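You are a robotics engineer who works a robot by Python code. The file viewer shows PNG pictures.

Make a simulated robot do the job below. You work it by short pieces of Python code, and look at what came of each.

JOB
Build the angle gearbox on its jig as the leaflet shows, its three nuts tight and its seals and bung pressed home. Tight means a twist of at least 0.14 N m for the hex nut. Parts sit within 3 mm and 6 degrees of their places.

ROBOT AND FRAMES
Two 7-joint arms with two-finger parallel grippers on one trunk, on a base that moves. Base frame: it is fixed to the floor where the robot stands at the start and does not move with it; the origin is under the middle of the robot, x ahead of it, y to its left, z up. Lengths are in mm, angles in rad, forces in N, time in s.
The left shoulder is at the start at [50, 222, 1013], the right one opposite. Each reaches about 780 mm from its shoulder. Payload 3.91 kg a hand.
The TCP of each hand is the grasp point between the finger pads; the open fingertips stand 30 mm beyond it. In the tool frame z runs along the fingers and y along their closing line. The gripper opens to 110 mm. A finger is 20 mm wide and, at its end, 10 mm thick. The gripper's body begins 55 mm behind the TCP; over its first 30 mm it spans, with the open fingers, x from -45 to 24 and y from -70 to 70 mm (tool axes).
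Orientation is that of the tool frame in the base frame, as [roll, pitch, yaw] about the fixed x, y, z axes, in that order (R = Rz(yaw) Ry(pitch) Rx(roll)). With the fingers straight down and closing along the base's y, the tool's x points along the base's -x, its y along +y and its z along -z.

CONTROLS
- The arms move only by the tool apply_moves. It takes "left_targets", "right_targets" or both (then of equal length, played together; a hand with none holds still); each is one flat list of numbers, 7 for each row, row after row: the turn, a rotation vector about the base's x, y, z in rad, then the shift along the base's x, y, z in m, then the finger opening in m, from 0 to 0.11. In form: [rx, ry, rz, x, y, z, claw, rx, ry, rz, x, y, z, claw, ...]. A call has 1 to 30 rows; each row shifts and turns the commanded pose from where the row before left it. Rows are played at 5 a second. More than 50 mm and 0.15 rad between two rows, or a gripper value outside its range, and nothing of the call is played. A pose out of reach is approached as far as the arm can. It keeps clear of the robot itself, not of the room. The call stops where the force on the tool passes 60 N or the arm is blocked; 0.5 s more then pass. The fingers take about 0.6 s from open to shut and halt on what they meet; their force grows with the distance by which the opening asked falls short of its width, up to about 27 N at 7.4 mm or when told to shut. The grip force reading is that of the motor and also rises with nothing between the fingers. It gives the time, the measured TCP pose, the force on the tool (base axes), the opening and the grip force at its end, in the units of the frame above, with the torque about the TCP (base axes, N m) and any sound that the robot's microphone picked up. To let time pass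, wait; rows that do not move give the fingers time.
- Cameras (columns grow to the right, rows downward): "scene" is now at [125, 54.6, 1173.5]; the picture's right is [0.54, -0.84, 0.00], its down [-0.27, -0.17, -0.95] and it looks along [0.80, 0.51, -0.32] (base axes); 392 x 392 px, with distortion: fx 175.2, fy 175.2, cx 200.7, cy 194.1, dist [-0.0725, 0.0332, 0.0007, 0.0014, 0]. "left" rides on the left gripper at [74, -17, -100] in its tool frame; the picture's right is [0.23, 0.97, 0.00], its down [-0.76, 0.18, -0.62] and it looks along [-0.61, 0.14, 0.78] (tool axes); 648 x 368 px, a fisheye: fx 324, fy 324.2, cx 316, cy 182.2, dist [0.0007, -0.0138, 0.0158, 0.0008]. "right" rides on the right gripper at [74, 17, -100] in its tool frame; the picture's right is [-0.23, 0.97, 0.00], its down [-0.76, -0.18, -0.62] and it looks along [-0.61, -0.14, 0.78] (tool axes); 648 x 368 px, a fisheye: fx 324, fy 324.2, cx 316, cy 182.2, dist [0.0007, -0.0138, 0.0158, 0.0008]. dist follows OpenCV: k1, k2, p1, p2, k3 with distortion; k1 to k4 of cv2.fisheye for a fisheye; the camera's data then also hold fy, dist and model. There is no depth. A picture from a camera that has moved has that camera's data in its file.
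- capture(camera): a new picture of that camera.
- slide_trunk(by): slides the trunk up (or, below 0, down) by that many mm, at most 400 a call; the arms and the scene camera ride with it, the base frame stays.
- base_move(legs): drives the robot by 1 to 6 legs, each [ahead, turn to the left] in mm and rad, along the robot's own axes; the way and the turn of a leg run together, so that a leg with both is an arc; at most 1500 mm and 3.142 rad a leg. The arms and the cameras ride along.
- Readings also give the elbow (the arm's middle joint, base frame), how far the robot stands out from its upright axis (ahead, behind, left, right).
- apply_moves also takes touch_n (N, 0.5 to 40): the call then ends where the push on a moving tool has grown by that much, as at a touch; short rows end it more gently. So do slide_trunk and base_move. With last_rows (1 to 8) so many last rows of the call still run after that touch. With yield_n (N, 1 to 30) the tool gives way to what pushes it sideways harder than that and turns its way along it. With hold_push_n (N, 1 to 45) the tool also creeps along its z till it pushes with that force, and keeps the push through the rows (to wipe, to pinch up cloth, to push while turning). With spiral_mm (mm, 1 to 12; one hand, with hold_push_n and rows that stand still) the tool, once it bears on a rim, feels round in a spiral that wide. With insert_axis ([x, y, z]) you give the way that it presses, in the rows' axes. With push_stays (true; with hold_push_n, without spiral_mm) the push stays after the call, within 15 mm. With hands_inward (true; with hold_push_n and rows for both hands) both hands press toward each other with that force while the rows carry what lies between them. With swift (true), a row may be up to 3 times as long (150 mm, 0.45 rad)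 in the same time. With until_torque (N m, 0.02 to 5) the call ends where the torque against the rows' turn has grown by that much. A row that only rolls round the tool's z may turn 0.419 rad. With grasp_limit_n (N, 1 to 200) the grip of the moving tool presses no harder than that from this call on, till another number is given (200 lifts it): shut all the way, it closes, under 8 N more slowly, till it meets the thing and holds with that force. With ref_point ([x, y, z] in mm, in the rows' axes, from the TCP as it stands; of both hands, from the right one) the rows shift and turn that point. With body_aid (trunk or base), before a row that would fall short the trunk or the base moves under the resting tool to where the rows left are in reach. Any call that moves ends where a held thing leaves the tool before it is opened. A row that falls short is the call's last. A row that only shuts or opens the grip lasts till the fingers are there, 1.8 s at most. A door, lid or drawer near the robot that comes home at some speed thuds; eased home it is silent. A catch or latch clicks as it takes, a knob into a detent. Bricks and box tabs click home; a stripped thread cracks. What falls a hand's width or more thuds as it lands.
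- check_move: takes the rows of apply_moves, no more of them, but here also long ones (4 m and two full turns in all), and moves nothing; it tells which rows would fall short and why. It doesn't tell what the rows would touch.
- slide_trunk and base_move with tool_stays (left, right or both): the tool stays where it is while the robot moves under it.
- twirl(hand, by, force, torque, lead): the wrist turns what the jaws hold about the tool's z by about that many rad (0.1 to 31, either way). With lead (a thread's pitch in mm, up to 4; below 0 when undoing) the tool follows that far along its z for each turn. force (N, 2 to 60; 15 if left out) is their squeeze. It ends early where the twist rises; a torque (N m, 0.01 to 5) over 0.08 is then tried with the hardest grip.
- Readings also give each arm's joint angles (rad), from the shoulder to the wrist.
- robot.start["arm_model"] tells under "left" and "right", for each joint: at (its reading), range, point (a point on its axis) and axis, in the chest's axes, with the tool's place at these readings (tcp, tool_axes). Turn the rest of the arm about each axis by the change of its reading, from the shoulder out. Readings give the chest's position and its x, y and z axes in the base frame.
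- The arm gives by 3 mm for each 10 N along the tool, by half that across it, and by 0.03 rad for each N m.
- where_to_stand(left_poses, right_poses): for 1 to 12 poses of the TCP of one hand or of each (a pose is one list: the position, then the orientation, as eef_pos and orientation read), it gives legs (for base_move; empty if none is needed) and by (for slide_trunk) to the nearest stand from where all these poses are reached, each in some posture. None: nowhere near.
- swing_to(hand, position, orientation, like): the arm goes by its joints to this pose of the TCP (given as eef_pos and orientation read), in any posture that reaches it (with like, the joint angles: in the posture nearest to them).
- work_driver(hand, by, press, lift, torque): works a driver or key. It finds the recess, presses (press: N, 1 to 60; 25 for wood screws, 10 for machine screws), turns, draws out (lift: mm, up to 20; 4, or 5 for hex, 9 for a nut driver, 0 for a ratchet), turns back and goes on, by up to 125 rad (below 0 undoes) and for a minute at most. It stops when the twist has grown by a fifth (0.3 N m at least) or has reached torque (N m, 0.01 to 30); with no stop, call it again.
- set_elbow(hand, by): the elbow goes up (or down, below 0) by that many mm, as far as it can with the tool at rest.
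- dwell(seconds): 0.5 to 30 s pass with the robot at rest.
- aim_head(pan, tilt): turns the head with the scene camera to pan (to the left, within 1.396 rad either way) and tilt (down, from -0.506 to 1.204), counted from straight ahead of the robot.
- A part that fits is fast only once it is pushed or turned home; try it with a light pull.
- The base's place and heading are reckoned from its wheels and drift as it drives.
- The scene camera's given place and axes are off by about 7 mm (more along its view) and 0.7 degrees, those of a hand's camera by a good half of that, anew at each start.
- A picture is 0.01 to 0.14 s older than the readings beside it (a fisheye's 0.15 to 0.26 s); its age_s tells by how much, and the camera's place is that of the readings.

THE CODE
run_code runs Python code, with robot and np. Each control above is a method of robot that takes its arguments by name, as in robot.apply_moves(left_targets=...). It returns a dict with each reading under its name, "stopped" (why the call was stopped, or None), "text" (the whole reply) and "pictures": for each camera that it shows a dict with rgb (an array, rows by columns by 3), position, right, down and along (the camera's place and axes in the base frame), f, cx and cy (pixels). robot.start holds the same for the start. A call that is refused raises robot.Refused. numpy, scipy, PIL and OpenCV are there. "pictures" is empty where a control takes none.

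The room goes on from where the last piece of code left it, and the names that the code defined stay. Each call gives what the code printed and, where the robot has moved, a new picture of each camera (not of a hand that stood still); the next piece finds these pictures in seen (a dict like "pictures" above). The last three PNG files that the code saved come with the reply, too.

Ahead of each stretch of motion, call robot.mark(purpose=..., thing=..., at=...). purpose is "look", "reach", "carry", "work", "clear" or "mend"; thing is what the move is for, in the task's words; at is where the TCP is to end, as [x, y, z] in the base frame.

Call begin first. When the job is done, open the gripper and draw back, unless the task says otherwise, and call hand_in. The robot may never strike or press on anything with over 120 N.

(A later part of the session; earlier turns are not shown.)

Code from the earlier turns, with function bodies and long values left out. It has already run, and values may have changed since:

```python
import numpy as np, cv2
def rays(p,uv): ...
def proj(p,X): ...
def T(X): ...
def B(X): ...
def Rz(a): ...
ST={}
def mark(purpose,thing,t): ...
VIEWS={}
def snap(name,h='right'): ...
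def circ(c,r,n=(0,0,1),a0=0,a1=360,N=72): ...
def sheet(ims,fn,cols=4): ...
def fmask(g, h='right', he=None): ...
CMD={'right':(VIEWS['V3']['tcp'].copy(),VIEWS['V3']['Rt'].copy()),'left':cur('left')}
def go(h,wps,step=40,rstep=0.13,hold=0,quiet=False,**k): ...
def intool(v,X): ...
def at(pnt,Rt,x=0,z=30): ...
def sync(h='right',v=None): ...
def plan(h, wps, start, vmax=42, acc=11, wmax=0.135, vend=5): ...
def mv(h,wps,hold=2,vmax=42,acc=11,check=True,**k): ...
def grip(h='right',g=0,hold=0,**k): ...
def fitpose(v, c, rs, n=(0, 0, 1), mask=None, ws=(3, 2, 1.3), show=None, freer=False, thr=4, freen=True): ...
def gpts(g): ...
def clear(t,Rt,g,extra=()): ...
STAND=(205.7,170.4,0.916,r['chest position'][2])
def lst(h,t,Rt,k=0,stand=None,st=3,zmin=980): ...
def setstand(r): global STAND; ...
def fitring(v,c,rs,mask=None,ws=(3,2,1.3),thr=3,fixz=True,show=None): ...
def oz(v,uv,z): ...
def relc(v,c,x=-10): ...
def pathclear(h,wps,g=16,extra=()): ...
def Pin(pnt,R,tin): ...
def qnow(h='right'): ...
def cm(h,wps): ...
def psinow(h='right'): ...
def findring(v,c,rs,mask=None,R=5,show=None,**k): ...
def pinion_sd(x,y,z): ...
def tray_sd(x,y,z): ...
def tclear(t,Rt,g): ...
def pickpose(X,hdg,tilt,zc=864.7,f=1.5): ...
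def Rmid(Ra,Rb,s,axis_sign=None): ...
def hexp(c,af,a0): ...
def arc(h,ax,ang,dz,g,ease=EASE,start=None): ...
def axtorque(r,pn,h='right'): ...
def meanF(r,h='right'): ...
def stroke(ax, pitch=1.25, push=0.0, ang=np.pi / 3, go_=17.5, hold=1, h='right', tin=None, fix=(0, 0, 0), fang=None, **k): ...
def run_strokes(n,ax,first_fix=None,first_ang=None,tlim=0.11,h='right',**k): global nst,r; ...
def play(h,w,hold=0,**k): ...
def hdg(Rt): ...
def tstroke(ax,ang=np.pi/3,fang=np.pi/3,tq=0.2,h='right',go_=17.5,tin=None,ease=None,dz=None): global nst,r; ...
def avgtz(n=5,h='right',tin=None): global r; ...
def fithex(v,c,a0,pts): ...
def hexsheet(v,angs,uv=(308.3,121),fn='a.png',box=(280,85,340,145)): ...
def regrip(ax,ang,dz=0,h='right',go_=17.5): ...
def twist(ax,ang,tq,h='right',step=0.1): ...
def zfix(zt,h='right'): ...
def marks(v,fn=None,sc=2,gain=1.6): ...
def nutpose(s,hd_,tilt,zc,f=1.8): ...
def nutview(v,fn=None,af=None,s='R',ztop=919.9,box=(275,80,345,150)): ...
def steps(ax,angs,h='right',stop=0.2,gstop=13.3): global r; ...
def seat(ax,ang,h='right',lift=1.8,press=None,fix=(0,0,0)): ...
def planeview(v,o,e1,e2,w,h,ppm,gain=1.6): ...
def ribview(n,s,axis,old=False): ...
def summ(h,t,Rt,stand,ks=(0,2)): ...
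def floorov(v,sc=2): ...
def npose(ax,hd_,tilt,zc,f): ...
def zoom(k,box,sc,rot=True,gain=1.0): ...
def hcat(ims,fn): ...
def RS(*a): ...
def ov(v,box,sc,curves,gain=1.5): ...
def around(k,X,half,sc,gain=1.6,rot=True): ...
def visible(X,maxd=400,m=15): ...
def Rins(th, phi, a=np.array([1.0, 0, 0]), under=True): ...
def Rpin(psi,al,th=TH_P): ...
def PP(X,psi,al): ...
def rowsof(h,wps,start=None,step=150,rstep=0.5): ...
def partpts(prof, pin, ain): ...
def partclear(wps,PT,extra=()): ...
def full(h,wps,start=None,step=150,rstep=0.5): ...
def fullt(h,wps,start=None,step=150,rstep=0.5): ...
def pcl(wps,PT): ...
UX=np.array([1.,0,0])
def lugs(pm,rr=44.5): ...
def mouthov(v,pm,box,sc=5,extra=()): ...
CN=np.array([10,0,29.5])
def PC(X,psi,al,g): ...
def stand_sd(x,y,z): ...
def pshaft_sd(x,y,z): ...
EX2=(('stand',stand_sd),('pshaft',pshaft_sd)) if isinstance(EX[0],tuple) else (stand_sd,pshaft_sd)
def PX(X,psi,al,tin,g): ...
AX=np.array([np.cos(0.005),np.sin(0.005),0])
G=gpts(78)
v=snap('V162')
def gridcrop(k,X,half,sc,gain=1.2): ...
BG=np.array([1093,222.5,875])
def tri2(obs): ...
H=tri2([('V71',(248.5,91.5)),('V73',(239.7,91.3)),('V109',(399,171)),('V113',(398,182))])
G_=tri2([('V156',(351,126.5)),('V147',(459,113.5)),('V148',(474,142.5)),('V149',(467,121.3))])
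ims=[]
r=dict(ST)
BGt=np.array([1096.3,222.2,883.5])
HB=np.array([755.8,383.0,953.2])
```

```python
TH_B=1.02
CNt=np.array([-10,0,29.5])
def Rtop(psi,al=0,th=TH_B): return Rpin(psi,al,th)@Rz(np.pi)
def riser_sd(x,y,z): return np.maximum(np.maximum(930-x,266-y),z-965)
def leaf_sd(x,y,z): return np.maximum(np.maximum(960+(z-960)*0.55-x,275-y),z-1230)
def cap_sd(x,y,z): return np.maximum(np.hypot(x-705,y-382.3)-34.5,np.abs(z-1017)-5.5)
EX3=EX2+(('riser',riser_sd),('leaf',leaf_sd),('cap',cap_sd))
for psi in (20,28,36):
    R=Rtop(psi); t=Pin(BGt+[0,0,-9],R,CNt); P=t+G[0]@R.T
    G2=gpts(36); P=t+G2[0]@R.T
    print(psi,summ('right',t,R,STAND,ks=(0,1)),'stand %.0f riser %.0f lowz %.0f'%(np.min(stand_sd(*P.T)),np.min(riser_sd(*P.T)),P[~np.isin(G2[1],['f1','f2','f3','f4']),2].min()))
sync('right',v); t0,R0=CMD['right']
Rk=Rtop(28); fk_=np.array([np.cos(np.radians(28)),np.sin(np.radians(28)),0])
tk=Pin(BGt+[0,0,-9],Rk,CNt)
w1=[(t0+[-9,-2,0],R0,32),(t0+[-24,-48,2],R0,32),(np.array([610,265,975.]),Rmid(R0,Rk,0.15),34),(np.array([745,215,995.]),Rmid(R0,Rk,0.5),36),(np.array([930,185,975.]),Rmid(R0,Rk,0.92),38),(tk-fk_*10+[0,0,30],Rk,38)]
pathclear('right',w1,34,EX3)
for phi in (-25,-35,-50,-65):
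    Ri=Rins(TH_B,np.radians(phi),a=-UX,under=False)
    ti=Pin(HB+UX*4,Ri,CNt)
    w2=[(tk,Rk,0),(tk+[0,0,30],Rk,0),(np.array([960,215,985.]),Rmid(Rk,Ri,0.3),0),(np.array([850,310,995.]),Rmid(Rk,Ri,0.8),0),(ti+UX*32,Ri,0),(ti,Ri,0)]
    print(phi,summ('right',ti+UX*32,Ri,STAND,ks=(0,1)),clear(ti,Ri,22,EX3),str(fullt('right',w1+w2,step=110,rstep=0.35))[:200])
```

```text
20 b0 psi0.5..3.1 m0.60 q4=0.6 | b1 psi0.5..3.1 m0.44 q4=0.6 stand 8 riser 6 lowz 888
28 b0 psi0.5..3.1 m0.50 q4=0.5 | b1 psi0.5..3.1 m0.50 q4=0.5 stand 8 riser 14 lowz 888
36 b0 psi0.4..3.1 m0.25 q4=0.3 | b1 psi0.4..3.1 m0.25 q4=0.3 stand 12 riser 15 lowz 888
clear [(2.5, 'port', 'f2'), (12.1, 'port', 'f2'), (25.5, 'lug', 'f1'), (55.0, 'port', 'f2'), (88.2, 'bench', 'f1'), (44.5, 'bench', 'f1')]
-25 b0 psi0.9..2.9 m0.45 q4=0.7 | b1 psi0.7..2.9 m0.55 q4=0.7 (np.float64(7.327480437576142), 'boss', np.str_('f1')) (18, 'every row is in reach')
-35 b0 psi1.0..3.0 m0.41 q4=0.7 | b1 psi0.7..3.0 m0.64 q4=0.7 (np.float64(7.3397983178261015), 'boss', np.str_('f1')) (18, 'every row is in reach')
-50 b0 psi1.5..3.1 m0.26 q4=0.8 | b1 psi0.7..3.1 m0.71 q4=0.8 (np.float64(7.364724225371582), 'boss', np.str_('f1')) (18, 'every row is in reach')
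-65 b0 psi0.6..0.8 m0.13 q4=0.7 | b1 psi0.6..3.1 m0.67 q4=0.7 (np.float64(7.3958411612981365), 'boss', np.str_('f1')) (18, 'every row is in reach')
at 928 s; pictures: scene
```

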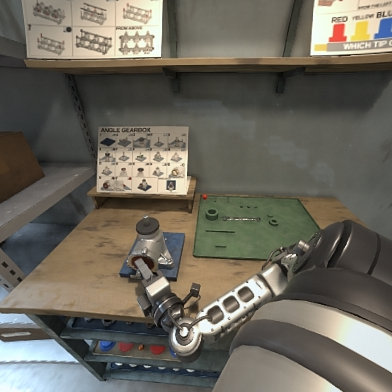

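```python
TH_B=0.98
Rk=Rtop(28,0,TH_B); tk=Pin(BGt+[0,0,-8],Rk,CNt)
P=tk+G2[0]@Rk.T; print(summ('right',tk,Rk,STAND,ks=(0,1)),'stand %.0f riser %.0f'%(np.min(stand_sd(*P.T)),np.min(riser_sd(*P.T))))
w1=[(t0+[-9,-2,0],R0,32),(t0+[-24,-48,2],R0,32),(np.array([610,265,975.]),Rmid(R0,Rk,0.15),34),(np.array([745,215,995.]),Rmid(R0,Rk,0.5),36),(np.array([930,180,975.]),Rmid(R0,Rk,0.92),38),(tk-fk_*12+[0,0,28],Rk,38)]
Ri=Rins(TH_B,np.radians(-40),a=-UX,under=False); ti=Pin(HB+UX*5,Ri,CNt)
w2=[(tk,Rk,0),(tk+[0,0,30],Rk,0),(np.array([960,215,985.]),Rmid(Rk,Ri,0.3),0),(np.array([850,310,995.]),Rmid(Rk,Ri,0.8),0),(ti+UX*28,Ri,0),(ti,Ri,0)]
print(summ('right',ti+UX*28,Ri,STAND,ks=(0,1)),fullt('right',w1+w2,step=110,rstep=0.35))
pathclear('right',w1,34,EX3)
oo=fullt('right',plan('right',w1,CMD['right'],acc=8)); print(oo); assert 'every row' in oo[1]
mark('reach','red bung',w1[-1][0])
r=mv('right',w1,hold=3,acc=8)
v=snap('V163')
```

```text
b0 psi0.5..3.1 m0.48 q4=0.5 | b1 psi0.5..3.1 m0.48 q4=0.5 stand 13 riser 14
b0 psi1.2..3.0 m0.34 q4=0.7 | b1 psi0.7..3.0 m0.61 q4=0.7 (18, 'every row is in reach')
clear [(2.5, 'port', 'f2'), (12.1, 'port', 'f2'), (25.5, 'lug', 'f1'), (54.8, 'port', 'f2'), (87.5, 'bench', 'f1'), (43.5, 'bench', 'f1')]
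(23, 'every row is in reach')
[933.2] right pos [1070.4  206.   926.5] z [ 0.738  0.39  -0.551] y [ 0.466 -0.885 -0.001] F [ 0.2  0.1 -0.2] Tq [0.   0.   0.01] gap 37.6 grip 0.0 stop None
   q [0.777, 1.042, -0.887, 0.763, 1.215, -0.298, -3.002] elbow [ 686.   11. 1116.] right_mean force: [0.27, -0.1, -0.1] | right joints allow a turn about the tool's z of: [6.283, 0.0]
   meas-cmd [ 1.4 -1.7 -1.7] [ 5. -6. -4.]
at 933 s; pictures: scene, right
```

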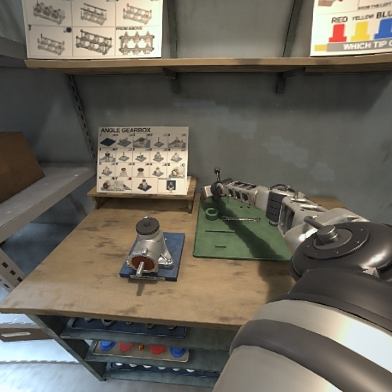

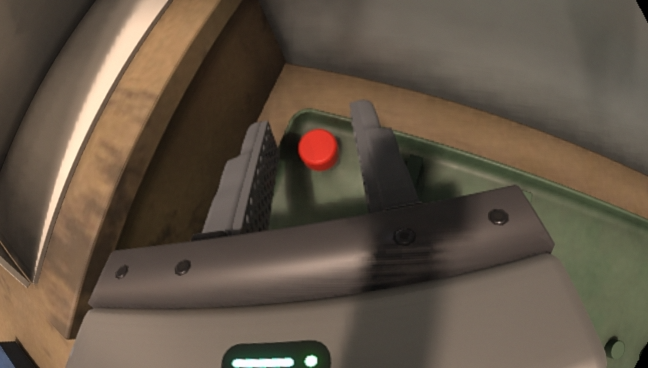

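```python
sh=[]
c=findring(v,oz(v,(318,148),883),RS((10.9,0,(-60,120)),),R=4,show=sh); print(c)
for z in (881,883,885): print(fitring(v,oz(v,(318,147.5),z),RS((10.9,0,(-70,130)),(10.9,-12,(150,270)))))
sh.append(ov(v,(290,120,350,180),10,[(circ(c,10.9),'yellow'),(circ(c-[0,0,12.5],10.9),'cyan')],gain=1.3))
sheet(sh,'a.png',cols=2)
print(oz(v,(225,120),960),oz(v,(165,120),960))
```

```text
ring [1093.9   222.09  883.  ] dr [-0.16] [48] res 0.17
[1093.903  222.087  883.   ]
  ring [1094.6   222.83  881.  ] dr [-0.05 -0.27] [48, 48] res 0.18
[1094.599  222.832  881.   ]
  ring [1093.88  222.13  883.  ] dr [-0.16 -0.49] [48, 46] res 0.15
[1093.876  222.131  883.   ]
  ring [1093.2   221.47  885.  ] dr [-0.31 -0.58] [48, 30] res 0.15
[1093.196  221.47   885.   ]
[1068.008  230.114  960.   ] [1062.621  256.348  960.   ]
at 933 s; pictures: a.png
```

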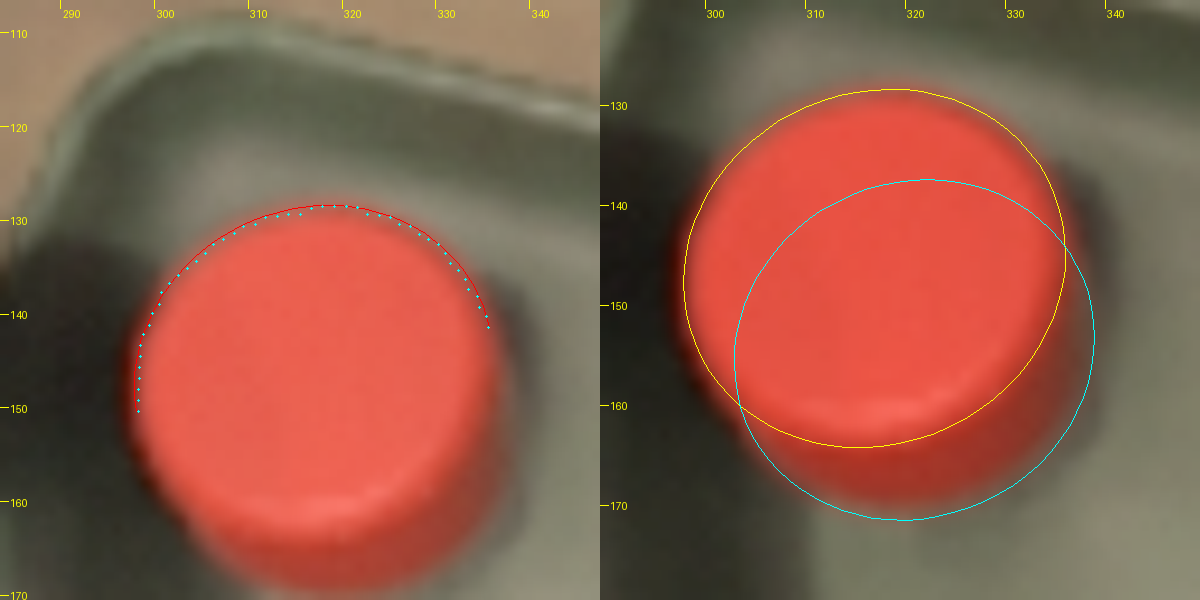

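```python
BGt=np.array([1094.3,222.5,882.0])
sync('right',v)
tk=Pin(BGt+[0,0,-8]-0.5*fk_,Rk,CNt)
w=[(tk+[-2,-1,12],Rk,33),(tk,Rk,30)]
oo=fullt('right',plan('right',w,CMD['right'],vmax=14,acc=7)); print(oo); assert 'every row' in oo[1]
mark('reach','red bung',tk)
r=mv('right',w,hold=2,vmax=14,acc=7)
v=snap('V164'); print(v['tcp']-tk)
sh=[]
BR=RS((10.6,0,(-70,130)),(10.6,-11.5,(160,260)))
c=fitring(v,BGt,BR,mask=fmask(30),show=sh); print(relc(v,c,x=-10))
o=fitpose(v,c,BR,mask=fmask(30),freen=False)
sheet(sh,'a.png',cols=1)
```

```text
(3, 'right hand would fall short: row 2 (row 2: joint 7 at its end (1 is at the shoulder); short by 9.0 mm and 0.0 rad; another posture of the arm reaches the last pose; with body_aid the robot looks for a place from which the rows are in reach)')
Traceback (most recent call last):
  File "code292", line 6, in <module>
    oo=fullt('right',plan('right',w,CMD['right'],vmax=14,acc=7)); print(oo); assert 'every row' in oo[1]
                                                                                    ^^^^^^^^^^^^^^^^^^^^
AssertionError
at 933 s; pictures: scene
```

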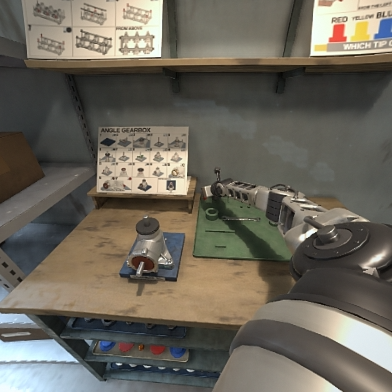

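```python
print(psinow(), STAND); setstand(r); print(STAND)
lst('right',tk,Rk,0,STAND,st=2,zmin=900)
for psi in (16,20,24,28):
  for th in (0.94,0.98,1.02):
    R=Rtop(psi,0,th); f_=np.array([np.cos(np.radians(psi)),np.sin(np.radians(psi)),0]); t=Pin(BGt+[0,0,-8]-0.5*f_,R,CNt)
    P=t+gpts(30)[0]@R.T
    w=[(t+[-2,-1,12],R,33),(t,R,30)]
    print(psi,th,'stand %.0f riser %.0f'%(np.min(stand_sd(*P.T)),np.min(riser_sd(*P.T))),fullt('right',plan('right',w,CMD['right'],vmax=14,acc=7))[1][:110])
```

```text
(np.int64(0), np.float64(1.68)) (np.float64(205.6651932483012), np.float64(165.89155580118882), np.float64(0.9050982641001456), np.float64(1223.9))
(np.float64(205.98102185969046), np.float64(165.8756722175911), np.float64(0.9051939828421091), np.float64(1224.6))
  -3.14 m=0.51 [0.75, 0.58, 0.54, 0.54, 0.56, -0.58, 2.46] [657.0, 101.0, 1058.0]
  -3.04 m=0.51 [0.76, 0.56, 0.63, 0.54, 0.49, -0.59, 2.41] [656.0, 107.0, 1058.0]
  -2.93 m=0.51 [0.78, 0.54, 0.72, 0.54, 0.43, -0.6, 2.37] [655.0, 114.0, 1059.0]
  -2.83 m=0.51 [0.81, 0.52, 0.81, 0.54, 0.37, -0.61, 2.32] [655.0, 120.0, 1060.0]
  -2.72 m=0.51 [0.83, 0.5, 0.9, 0.54, 0.3, -0.62, 2.28] [655.0, 125.0, 1063.0]
  -2.62 m=0.51 [0.86, 0.48, 0.99, 0.54, 0.24, -0.63, 2.23] [656.0, 131.0, 1065.0]
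  -2.51 m=0.51 [0.88, 0.47, 1.08, 0.54, 0.18, -0.64, 2.18] [656.0, 136.0, 1068.0]
  -2.41 m=0.51 [0.91, 0.46, 1.16, 0.54, 0.12, -0.64, 2.13] [657.0, 141.0, 1072.0]
  -2.30 m=0.51 [0.94, 0.45, 1.25, 0.54, 0.05, -0.64, 2.09] [658.0, 146.0, 1076.0]
  -2.20 m=0.51 [0.97, 0.44, 1.34, 0.54, -0.01, -0.65, 2.04] [659.0, 150.0, 1080.0]
  -2.09 m=0.51 [1.0, 0.43, 1.43, 0.54, -0.07, -0.64, 1.99] [661.0, 154.0, 1085.0]
  -1.99 m=0.51 [1.03, 0.43, 1.52, 0.54, -0.14, -0.64, 1.94] [663.0, 157.0, 1090.0]
  -1.88 m=0.51 [1.06, 0.43, 1.61, 0.54, -0.2, -0.64, 1.9] [665.0, 159.0, 1096.0]
  -1.78 m=0.51 [1.09, 0.43, 1.69, 0.54, -0.26, -0.63, 1.85] [667.0, 161.0, 1101.0]
  -1.68 m=0.51 [1.12, 0.44, 1.78, 0.54, -0.32, -0.62, 1.8] [669.0, 163.0, 1107.0]
  -1.57 m=0.51 [1.15, 0.45, 1.87, 0.54, -0.39, -0.61, 1.76] [671.0, 163.0, 1113.0]
  -1.47 m=0.51 [1.18, 0.45, 1.96, 0.54, -0.45, -0.6, 1.71] [674.0, 163.0, 1118.0]
  -1.36 m=0.51 [1.21, 0.47, 2.05, 0.54, -0.51, -0.59, 1.66] [676.0, 163.0, 1124.0]
  -1.26 m=0.43 [1.23, 0.48, 2.14, 0.54, -0.58, -0.57, 1.62] [679.0, 161.0, 1130.0]
  -1.15 m=0.34 [1.26, 0.5, 2.23, 0.54, -0.64, -0.56, 1.58] [681.0, 159.0, 1135.0]
  -1.05 m=0.25 [1.28, 0.51, 2.31, 0.54, -0.7, -0.54, 1.53] [684.0, 157.0, 1140.0]
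  -0.94 m=0.16 [1.31, 0.53, 2.4, 0.54, -0.77, -0.52, 1.49] [686.0, 154.0, 1145.0]
  -0.84 m=0.07 [1.33, 0.55, 2.49, 0.54, -0.83, -0.5, 1.45] [688.0, 150.0, 1149.0]
  0.52 m=0.11 [1.32, 0.89, -2.46, 0.54, -2.0, -0.16, 1.28] [703.0, 77.0, 1160.0]
  0.63 m=0.23 [1.29, 0.91, -2.33, 0.54, -2.2, -0.13, 1.38] [702.0, 72.0, 1157.0]
  0.73 m=0.36 [1.25, 0.93, -2.2, 0.54, -2.46, -0.11, 1.55] [701.0, 67.0, 1154.0]
  0.84 m=0.06 [1.21, 0.94, -2.07, 0.54, -2.8, -0.1, 1.79] [700.0, 62.0, 1149.0]
  1.05 m=0.18 [1.12, 0.96, -1.8, 0.54, 2.69, -0.1, 2.39] [697.0, 55.0, 1140.0]
  1.15 m=0.40 [1.08, 0.97, -1.66, 0.54, 2.37, -0.12, 2.6] [696.0, 52.0, 1135.0]
  1.26 m=0.26 [1.03, 0.97, -1.51, 0.54, 2.13, -0.14, 2.75] [694.0, 49.0, 1130.0]
  1.36 m=0.17 [0.98, 0.96, -1.37, 0.54, 1.94, -0.16, 2.83] [692.0, 47.0, 1124.0]
  1.47 m=0.12 [0.93, 0.96, -1.23, 0.54, 1.79, -0.19, 2.88] [690.0, 46.0, 1118.0]
  1.57 m=0.10 [0.89, 0.94, -1.1, 0.54, 1.67, -0.22, 2.9] [687.0, 45.0, 1113.0]
  1.68 m=0.09 [0.85, 0.93, -0.96, 0.54, 1.57, -0.25, 2.91] [685.0, 45.0, 1107.0]
  1.78 m=0.10 [0.81, 0.91, -0.84, 0.54, 1.47, -0.28, 2.9] [682.0, 46.0, 1101.0]
  1.88 m=0.11 [0.78, 0.89, -0.71, 0.54, 1.38, -0.3, 2.89] [680.0, 47.0, 1096.0]
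  1.99 m=0.14 [0.76, 0.87, -0.59, 0.54, 1.3, -0.33, 2.87] [677.0, 49.0, 1090.0]
  2.09 m=0.16 [0.73, 0.85, -0.47, 0.54, 1.23, -0.36, 2.84] [675.0, 52.0, 1085.0]
  2.20 m=0.19 [0.72, 0.82, -0.36, 0.54, 1.15, -0.39, 2.81] [672.0, 55.0, 1080.0]
  2.30 m=0.22 [0.71, 0.8, -0.25, 0.54, 1.08, -0.41, 2.78] [670.0, 58.0, 1076.0]
  2.41 m=0.26 [0.7, 0.77, -0.14, 0.54, 1.01, -0.44, 2.74] [668.0, 63.0, 1072.0]
  2.51 m=0.29 [0.69, 0.74, -0.04, 0.54, 0.94, -0.46, 2.71] [666.0, 67.0, 1068.0]
  2.62 m=0.33 [0.69, 0.71, 0.06, 0.54, 0.88, -0.48, 2.67] [664.0, 72.0, 1065.0]
  2.72 m=0.37 [0.7, 0.69, 0.16, 0.54, 0.81, -0.5, 2.63] [662.0, 77.0, 1063.0]
  2.83 m=0.41 [0.71, 0.66, 0.26, 0.54, 0.75, -0.52, 2.59] [660.0, 83.0, 1060.0]
  2.93 m=0.46 [0.72, 0.63, 0.35, 0.54, 0.68, -0.54, 2.55] [659.0, 89.0, 1059.0]
  3.04 m=0.50 [0.73, 0.61, 0.45, 0.54, 0.62, -0.56, 2.5] [658.0, 95.0, 1058.0]
16 0.94 stand 14 riser -1 every row is in reach
16 0.98 stand 12 riser -0 every row is in reach
16 1.02 stand 8 riser 1 every row is in reach
20 0.94 stand 14 riser 4 every row is in reach
20 0.98 stand 12 riser 5 every row is in reach
20 1.02 stand 8 riser 6 every row is in reach
24 0.94 stand 13 riser 8 every row is in reach
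24 0.98 stand 11 riser 10 every row is in reach
24 1.02 stand 8 riser 11 every row is in reach
28 0.94 stand 13 riser 13 right hand would fall short: row 2 (row 2: joint 7 at its end (1 is at the shoulder); short by 12.0 mm and 0.0
28 0.98 stand 10 riser 15 right hand would fall short: row 2 (row 2: joint 7 at its end (1 is at the shoulder); short by 9.0 mm and 0.0 
28 1.02 stand 8 riser 16 right hand would fall short: row 2 (row 2: joint 7 at its end (1 is at the shoulder); short by 4.0 mm and 0.0
at 933 s; pictures: scene
```

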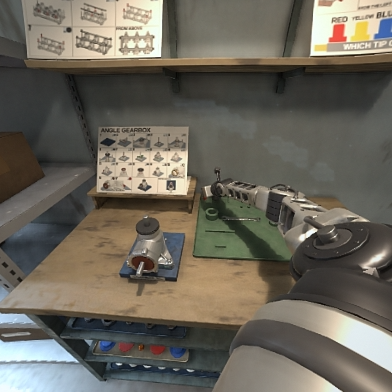

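```python
def line(a,b): return np.linspace(a,b,40)
cv=[(line([935,267,960],[1150,267,960]),'red'),(line([935,267,945],[1150,267,945]),'cyan'),(line([935,267,860],[1150,267,860]),'yellow'),(line([935,267,860],[935,267,960]),'lime')]
ov(VIEWS['V163'],(0,0,330,368),3,cv,gain=1.4).save('a.png')
ov(VIEWS['V139'],(330,0,648,260),3,cv,gain=1.4).save('b.png')
for psi in (22,24,25):
    R=Rtop(psi,0,1.0); f_=np.array([np.cos(np.radians(psi)),np.sin(np.radians(psi)),0]); t=Pin(BGt+[0,0,-8]-0.5*f_,R,CNt)
    for phi in (-20,-40,-60):
        Ri=Rins(1.0,np.radians(phi),a=-UX,under=False); ti=Pin(HB+UX*5,Ri,CNt)
        w2=[(t+[-2,-1,12],R,33),(t,R,30),(t+[-5,-5,30],R,0),(np.array([960,205,985.]),Rmid(R,Ri,0.3),0),(np.array([850,310,995.]),Rmid(R,Ri,0.8),0),(ti+UX*28,Ri,0),(ti,Ri,0)]
        print(psi,phi,str(fullt('right',w2,step=40,rstep=0.14))[:200])
```

```text
22 -20 (17, 'every row is in reach')
22 -40 (17, 'every row is in reach')
22 -60 (17, 'every row is in reach')
24 -20 (17, 'every row is in reach')
24 -40 (17, 'every row is in reach')
24 -60 (17, 'every row is in reach')
25 -20 (17, 'every row is in reach')
25 -40 (17, 'every row is in reach')
25 -60 (17, 'every row is in reach')
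at 933 s; pictures: scene, a.png, b.png
```

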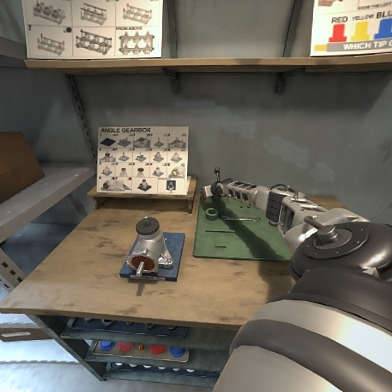

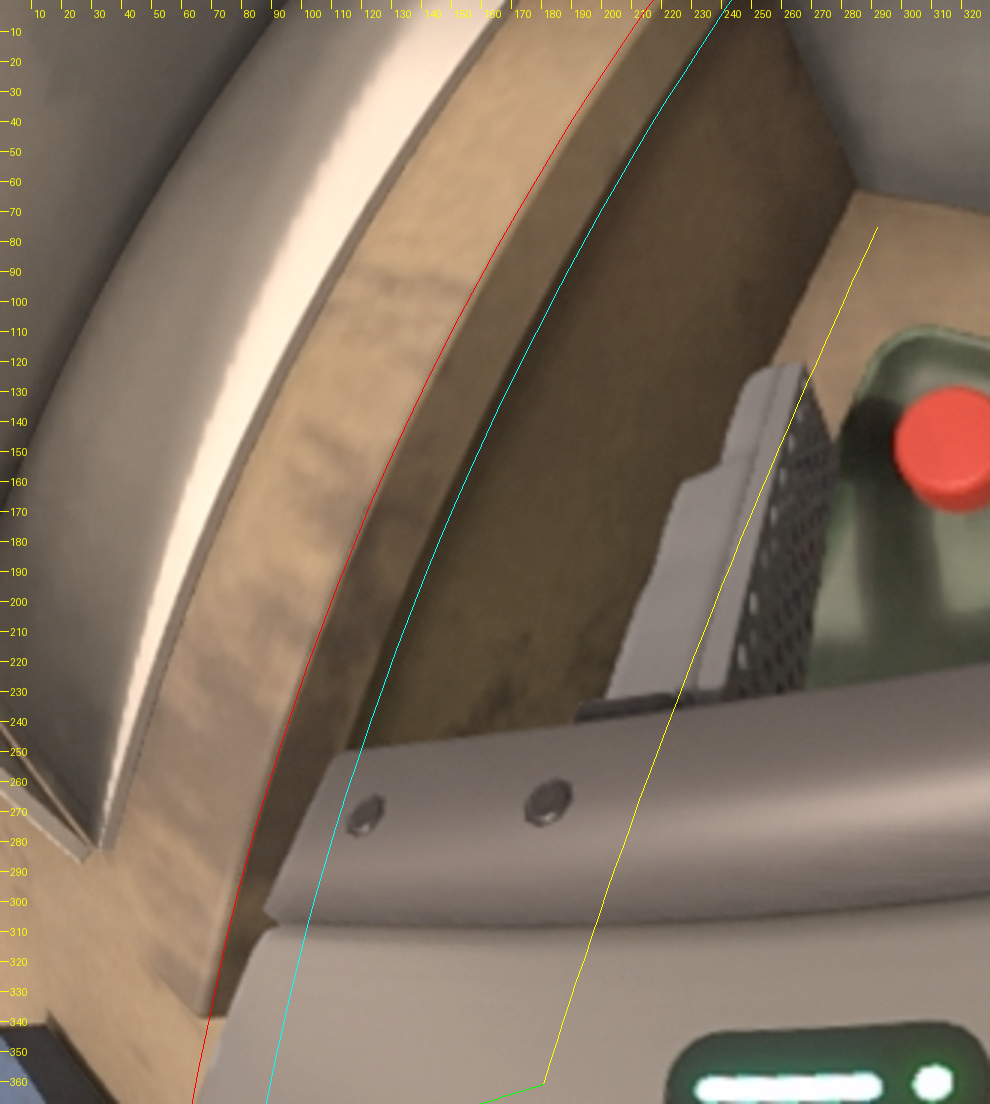

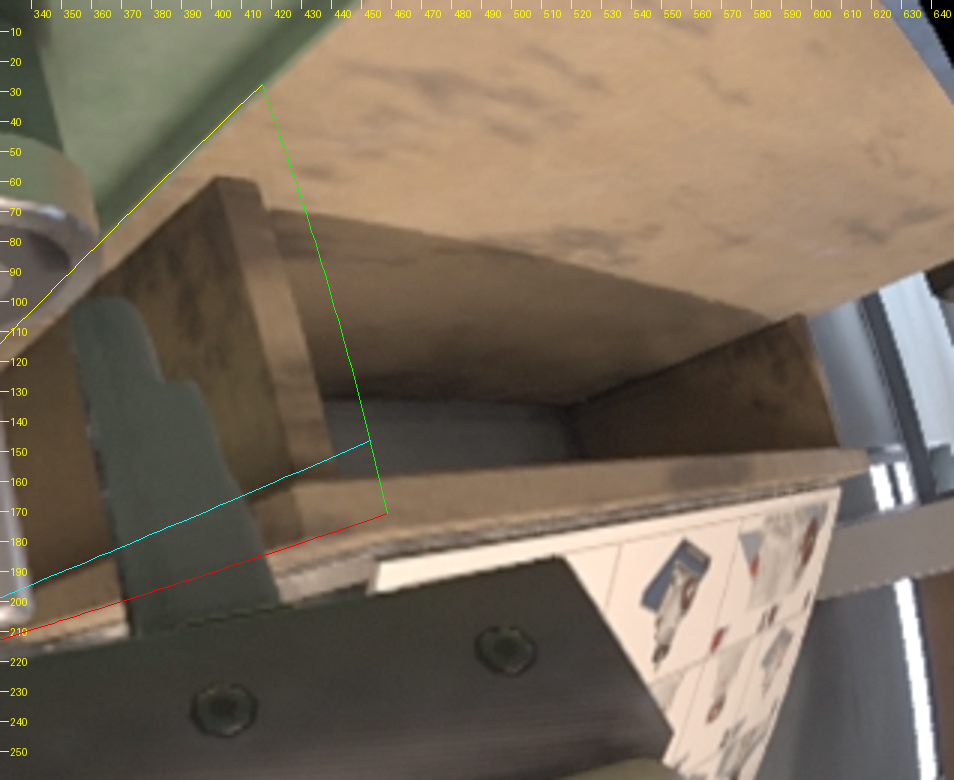

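```python
TH_B=1.0
Rk=Rtop(24,0,TH_B); fk_=np.array([np.cos(np.radians(24)),np.sin(np.radians(24)),0])
tk=Pin(BGt+[0,0,-8]-0.5*fk_,Rk,CNt)
w=[(tk+[-2,-1,12],Rk,33),(tk,Rk,30)]
oo=fullt('right',plan('right',w,CMD['right'],vmax=12,acc=6)); print(oo); assert 'every row' in oo[1]
mark('reach','red bung',tk)
r=mv('right',w,hold=2,vmax=12,acc=6)
v=snap('V164'); print(v['tcp']-tk)
sh=[]
BR=RS((10.6,0,(-70,130)),(10.6,-11.5,(160,260)))
c=findring(v,BGt,BR,mask=fmask(30),R=3,show=sh); print(relc(v,c,x=-10))
o=fitpose(v,c,BR,mask=fmask(30),freen=False)
sheet(sh,'a.png',cols=1)
```

```text
(3, 'every row is in reach')
[934.6] right pos [1076.   214.3  900.7] z [ 0.768  0.343 -0.541] y [ 0.41  -0.912  0.004] F [ 0.3 -1.  -0.5] Tq [ 0.    0.01 -0.01] gap 30.5 grip 0.1 stop None
   q [0.799, 0.937, -0.894, 0.628, 1.052, -0.244, -2.868] elbow [ 680.   37. 1100.] right_mean force: [-0.12, -0.09, -0.33] | right joints allow a turn about the tool's z of: [6.283, -3.665]
   meas-cmd [-0.1 -0.1  2.3] [-4. -1.  4.]
[-0.288  0.245  1.857]
  ring [1095.53  223.21  882.  ] dr [0.33 0.08] [48, 48] res 0.16
corner [1093.55  222.51  875.84] fwd 2.10 lat 0.20 dz 6.16
[1.984 0.7   6.158]
  pose [1094.65  222.46  884.56] [0. 0. 1.] [90, 90] res 0.19
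at 935 s; pictures: scene, right, a.png
```

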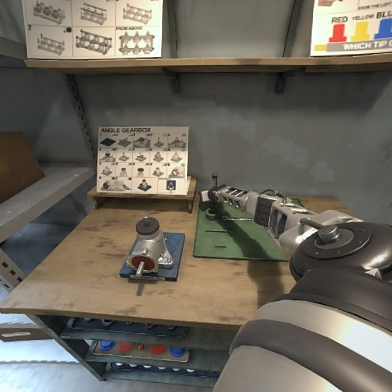

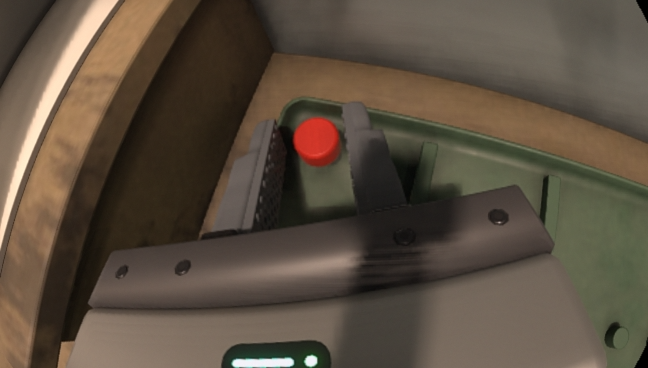

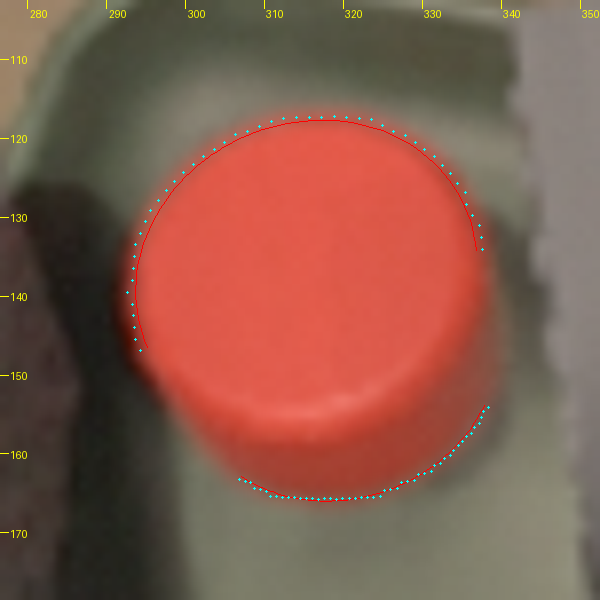

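```python
t0,R0=CMD['right']
t1=t0+1.5*fk_+[0,0,-1.5]
r=go('right',[(t1,R0,27)],hold=0,quiet=True)
r=grip('right',0,hold=1)
va=snap('V165')
mark('carry','red bung',t1+[-6,-6,30])
r=mv('right',[(t1+[0,0,10],R0,0),(t1+[-6,-6,30],R0,0)],hold=2,vmax=16,acc=8)
v=snap('V166')
sh=[]
for vv in (va,v):
    cb=vv['tcp']+vv['Rt']@(CNt-8*np.array([-np.sin(TH_B),0,np.cos(TH_B)]))
    BR=RS((10.75,0,(-40,90)),(10.7,-11.5,(165,250)))
    c=findring(vv,cb,BR,mask=fmask(21),R=3,show=sh); print(relc(vv,c,x=-10))
sheet(sh,'a.png',cols=2)
```

```text
[935.9] right pos [1076.3  214.2  897.6] z [ 0.769  0.344 -0.539] y [ 0.41  -0.912  0.004] F [-1.4  0.   0.5] Tq [-0.    0.02  0.02] gap 20.2 grip 26.5 stop None
   q [0.81, 0.925, -0.902, 0.6, 1.096, -0.236, -2.913] elbow [ 680.   43. 1099.] right_mean force: [0.16, -0.25, -0.11] | right joints allow a turn about the tool's z of: [6.283, -3.665]
   meas-cmd [-1.2 -0.9  0.7] [-2. -3.  4.]
[937.0] right pos [1071.1  207.7  928.1] z [ 0.769  0.344 -0.539] y [ 0.41  -0.912  0.004] F [-0.8 -0.7 -0.4] Tq [ 0.01 -0.04  0.02] gap 20.2 grip 26.8 stop None
   q [0.757, 1.037, -0.853, 0.808, 0.899, -0.326, -2.679] elbow [ 684.    9. 1113.] right_mean force: [-0.07, -0.33, -0.31] | right joints allow a turn about the tool's z of: [6.283, -2.967]
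   meas-cmd [-0.4 -1.3  1.2] [-2. -3.  4.]
  ring [1095.15  224.63  881.51] dr [0.02 0.32] [34, 36] res 0.13
corner [1093.96  223.32  873.51] fwd 1.63 lat -0.67 dz 8.00
[1.194 1.313 8.   ]
  ring [1089.9   217.95  911.6 ] dr [0.08 0.4 ] [35, 37] res 0.14
corner [1088.8   216.67  903.6 ] fwd 1.52 lat -0.69 dz 8.00
[1.1   1.273 8.   ]
at 937 s; pictures: scene, right, a.png
```

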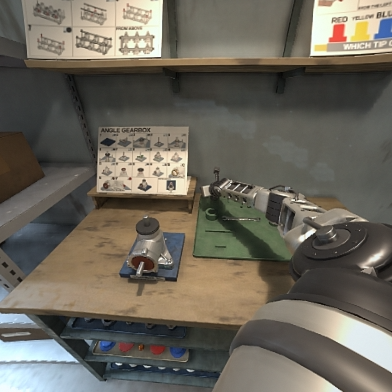

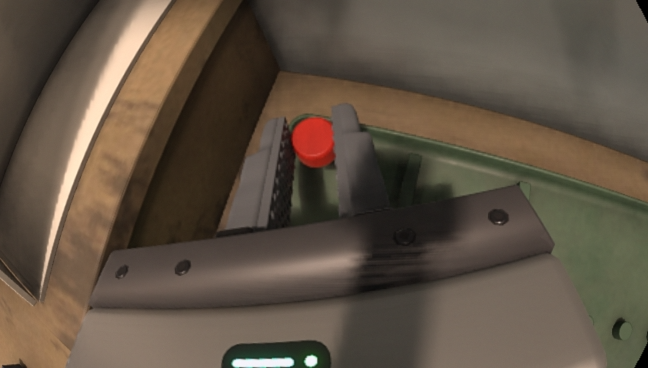

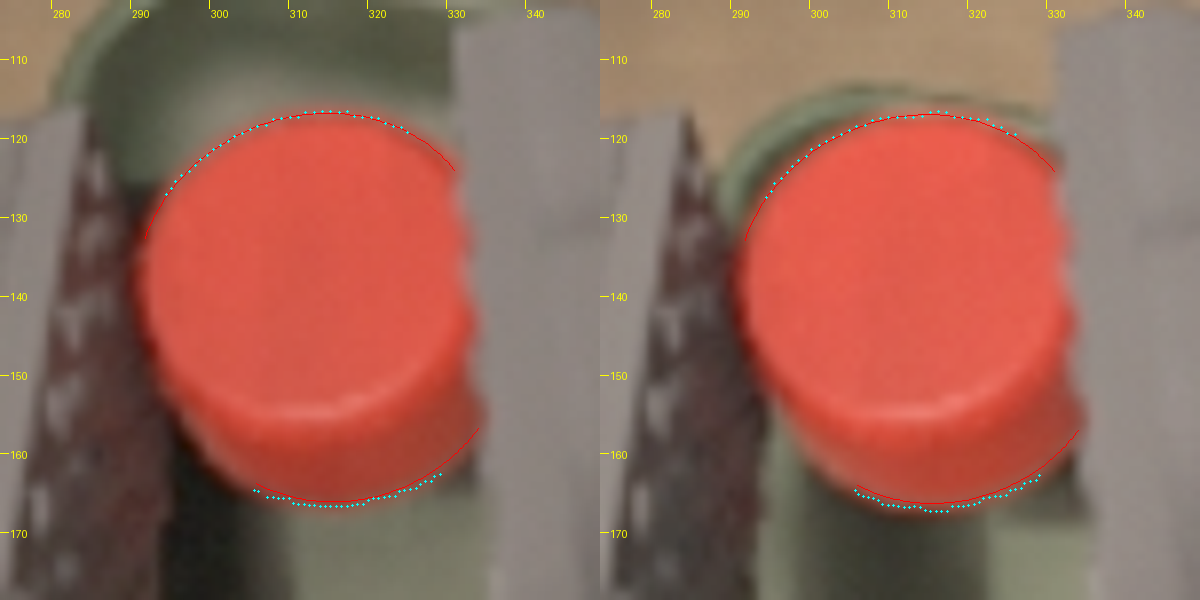

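```python
ab=np.array([-np.sin(TH_B),0,np.cos(TH_B)])
cb=v['tcp']+v['Rt']@(CNt-10.3*ab)
BR=RS((10.8,-0.4,(-40,90)),(10.7,-12.3,(165,250)))
c=fitring(v,cb,BR,mask=fmask(21)); print(relc(v,c,x=-10))
bgin=intool(v,c); print(bgin); bgin[1]*=0.5
sync('right',v); t0,R0=CMD['right']
Ri=Rins(TH_B,np.radians(-40),a=-AX,under=False)
ti=Pin(HB+AX*34.3,Ri,bgin)
w=[(np.array([965,205,985.]),Rmid(R0,Ri,0.3),0),(np.array([860,305,995.]),Rmid(R0,Ri,0.8),0),(ti+AX*8-Ri[:,2]*12,Ri,0),(ti,Ri,0)]
pathclear('right',w,21,EX3); partclear([CMD['right']]+w,partpts([(0,11),(12.5,11),(20.3,7)],bgin,ab),EX3)
oo=fullt('right',plan('right',w,CMD['right'],vmax=34,acc=8)+[(ti-AX*22,Ri,0)]); print(oo); assert 'every row' in oo[1]
mark('carry','red bung',ti)
r=mv('right',w,hold=3,vmax=34,acc=8)
v=snap('V167')
```

```text
ring [1089.02  217.32  913.9 ] dr [-0.07 -0.02] [34, 36] res 0.15
corner [1088.8   216.67  903.6 ] fwd 0.47 lat -0.46 dz 10.30
[ 0.228  0.647 10.3  ]
[-1.071 -0.465 24.341]
clear [(47.7, 'bench', 'f1'), (90.8, 'bench', 'f1'), (41.9, 'boss', 'f1'), (27.4, 'boss', 'f1')]
part clear [33.6, 83.8, 31.9, 17.4]
(18, 'every row is in reach')
[941.1] right pos [805.4 371.  968.1] z [-0.546  0.536 -0.644] y [ 0.001 -0.768 -0.64 ] F [-1.8 -0.4 -0.7] Tq [ 0.01 -0.02  0.03] gap 20.6 grip 27.3 stop None
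   q [0.963, 0.819, -0.768, 0.826, 1.927, -1.573, -2.618] elbow [ 688.   85. 1115.] right_mean force: [-0.21, -0.52, -0.29] | right joints allow a turn about the tool's z of: [5.76, -0.349]
   meas-cmd [ 1.1  0.8 -0.2] [-3.  4.  0.]
at 941 s; pictures: scene, right
```

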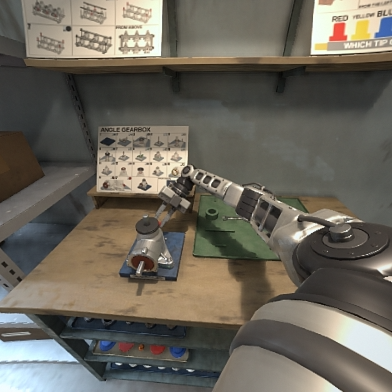

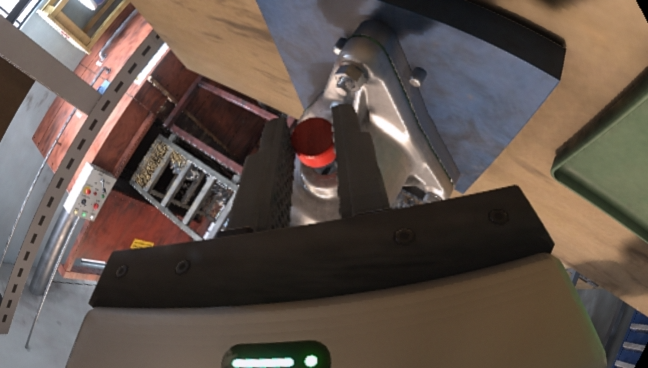

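```python
cb=v['tcp']+v['Rt']@bgin; ax_=v['Rt']@ab; print(cb,ax_)
im1=ov(v,(275,100,365,225),8,[(circ(HB,8.6,UX),'yellow'),(circ(HB-1.5*UX,7,UX),'cyan'),(circ(HB-4*UX,16,UX),'lime'),(circ(cb,10.8,ax_),'white'),(circ(cb+12.3*ax_,10.7,ax_),'white'),(circ(cb+20.3*ax_,6.7,ax_),'magenta')],gain=1.4)
hcat([im1,zoom(v,(275,100,365,225),8,rot=False,gain=1.5)],'a.png')
sA=np.array([792.5,383,926]); uv=proj(v,B(sA))[0].astype(int)
ov(v,(uv[0]-35,uv[1]-35,uv[0]+35,uv[1]+35),8,[(circ(sA,3.5),'yellow')],gain=1.4).save('b.png')
```

```text
[790.982 384.158 952.949] [-1.    -0.006  0.004]
at 941 s; pictures: a.png, b.png
```

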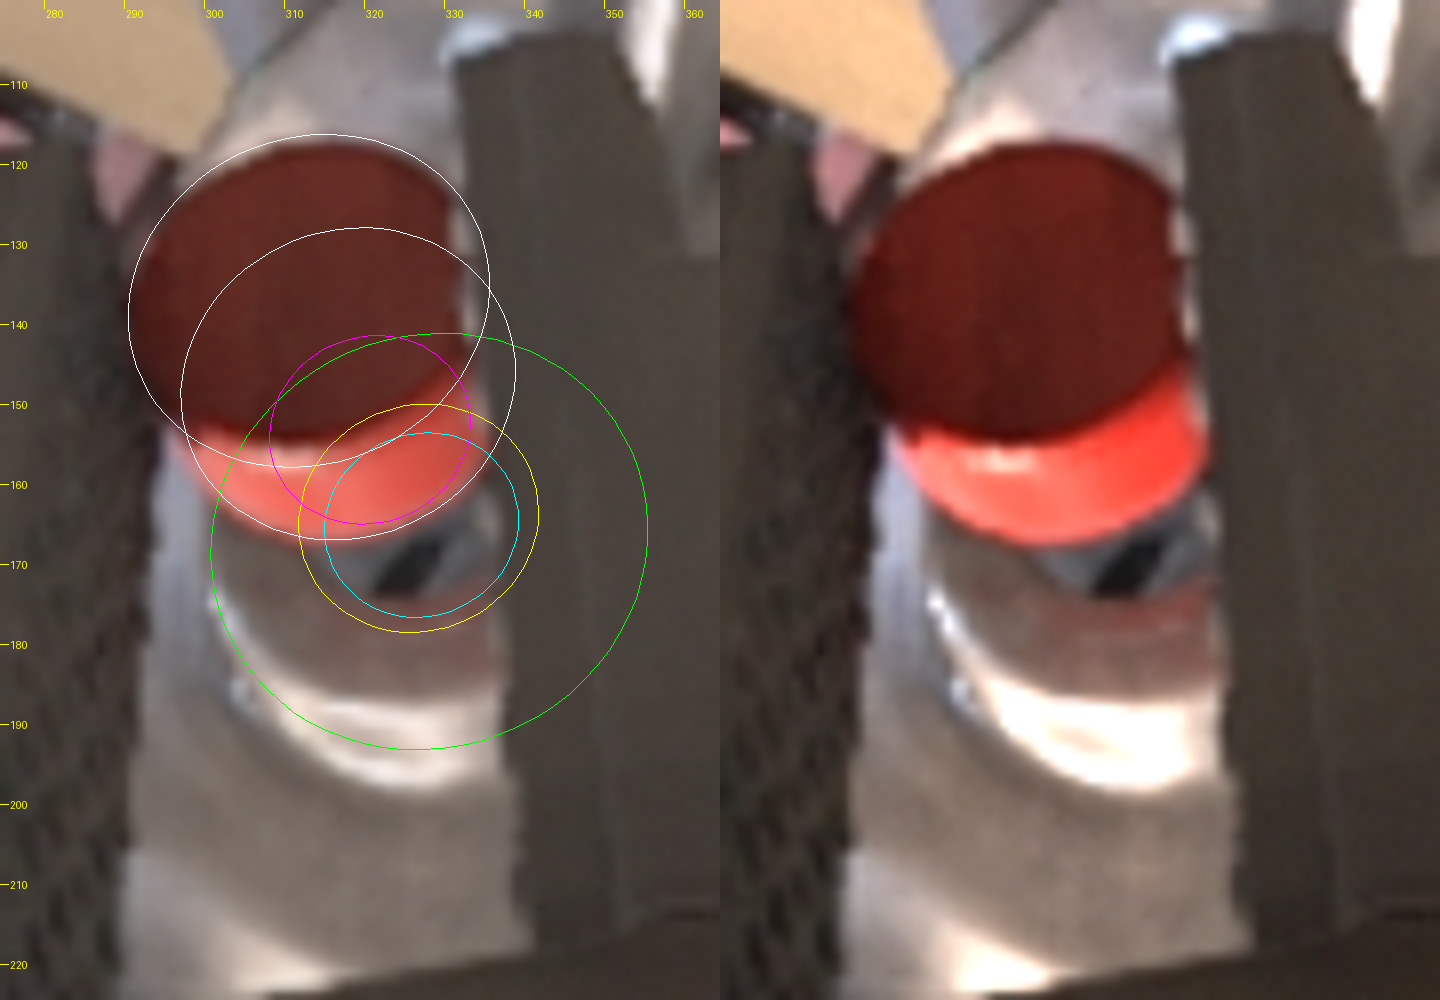

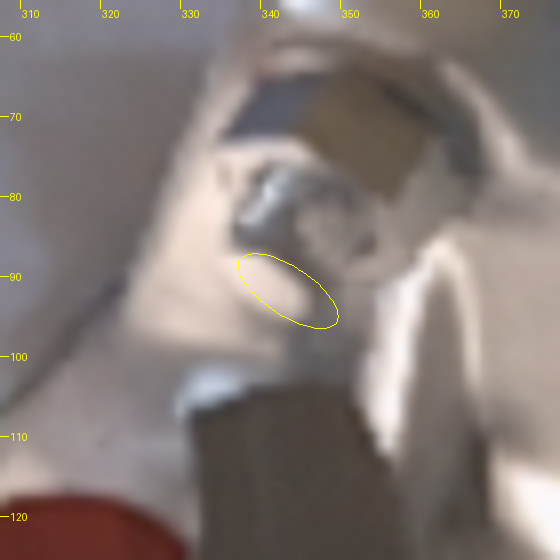

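```python
def onu(vv,uv,u):
    p=T(np.array(vv['position'])); d=T(rays(vv,np.array([uv],float))[0]); return p+d*(u-p[0])/d[0]
from scipy.optimize import least_squares
for u in (753.5,754.5,755.5):
    P=np.array([onu(v,uv,u) for uv in ((315,169),(319,173),(325,174.6),(331,173.3),(336,169.5))])[:,1:]
    s=least_squares(lambda x:np.hypot(*(P-x[:2]).T)-x[2],[383,953,7]); s2=least_squares(lambda x:np.hypot(*(P-x).T)-7.0,[383,953])
    P2=np.array([onu(v,uv,u+0.8) for uv in ((300,166),(302,173),(306,180),(313,185),(322,187),(330,187),(336,186))])[:,1:]
    s3=least_squares(lambda x:np.hypot(*(P2-x[:2]).T)-x[2],[383,953,13])
    print(u,s.x,s2.x,s3.x)
# knob now
BRh=RS((10.5,0,(0,360)),)
sh=[]; o=fitpose(v,cb,BRh,n=-ax_,mask=fmask(21),freen=False,show=sh); print(cb,o[0]); sheet(sh,'a.png',cols=1)
```

```text
753.5 [384.673 951.997   7.381] [384.461 952.413] [384.489 951.345  15.794]
754.5 [384.329 952.238   7.338] [384.141 952.607] [384.145 951.592  15.701]
755.5 [383.986 952.48    7.295] [383.822 952.801] [383.801 951.838  15.609]
  pose [785.56 386.77 951.05] [ 1.     0.006 -0.004] [46] res 0.11
[790.982 384.158 952.949] [785.565 386.767 951.052]
at 941 s; pictures: a.png
```

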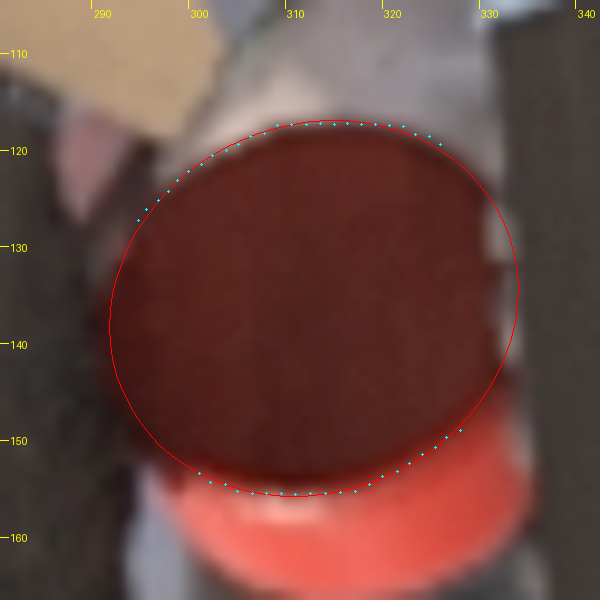

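```python
sync('right',v); R0=CMD['right'][1]
H2=np.array([755.8,383.9,952.7])
w=[(Pin(H2+AX*s,R0,bgin),R0,0) for s in (26,19,9.5)]
print(fullt('right',w,step=5))
mark('work','red bung',w[-1][0])
r=go('right',w,step=2.5,hold=2,touch_n=6)
v=snap('V168'); cb=v['tcp']+v['Rt']@bgin; print(cb,cb-H2)
zoom(v,(265,90,375,225),7,rot=False,gain=1.5).save('a.png')
```

```text
(6, 'every row is in reach')
[943.6] right pos [786.3 370.2 968. ] z [-0.543  0.534 -0.648] y [ 0.002 -0.771 -0.637] F [ 0.8  1.1 -3. ] Tq [-0.01 -0.08  0.  ] gap 20.6 grip 26.8 stop stopped in row 10 (right hand): the force on the tool changed by as much as was asked; the commanded pose now lies on the row's line, as far along as the tool got
   q [0.89, 0.869, -0.745, 0.984, 1.943, -1.513, -2.543] elbow [ 687.   66. 1105.] right joints allow a turn about the tool's z of: [5.585, -0.349] | stopped in row 10 (right hand): the force on the tool changed by as much as was asked; the commanded pose now lies on the row's line, as far along as the tool got
   meas-cmd [0. 0. 0.] [0. 0. 0.]
[772.55  383.072 952.457] [16.75  -0.828 -0.243]
at 944 s; pictures: scene, right, a.png
```

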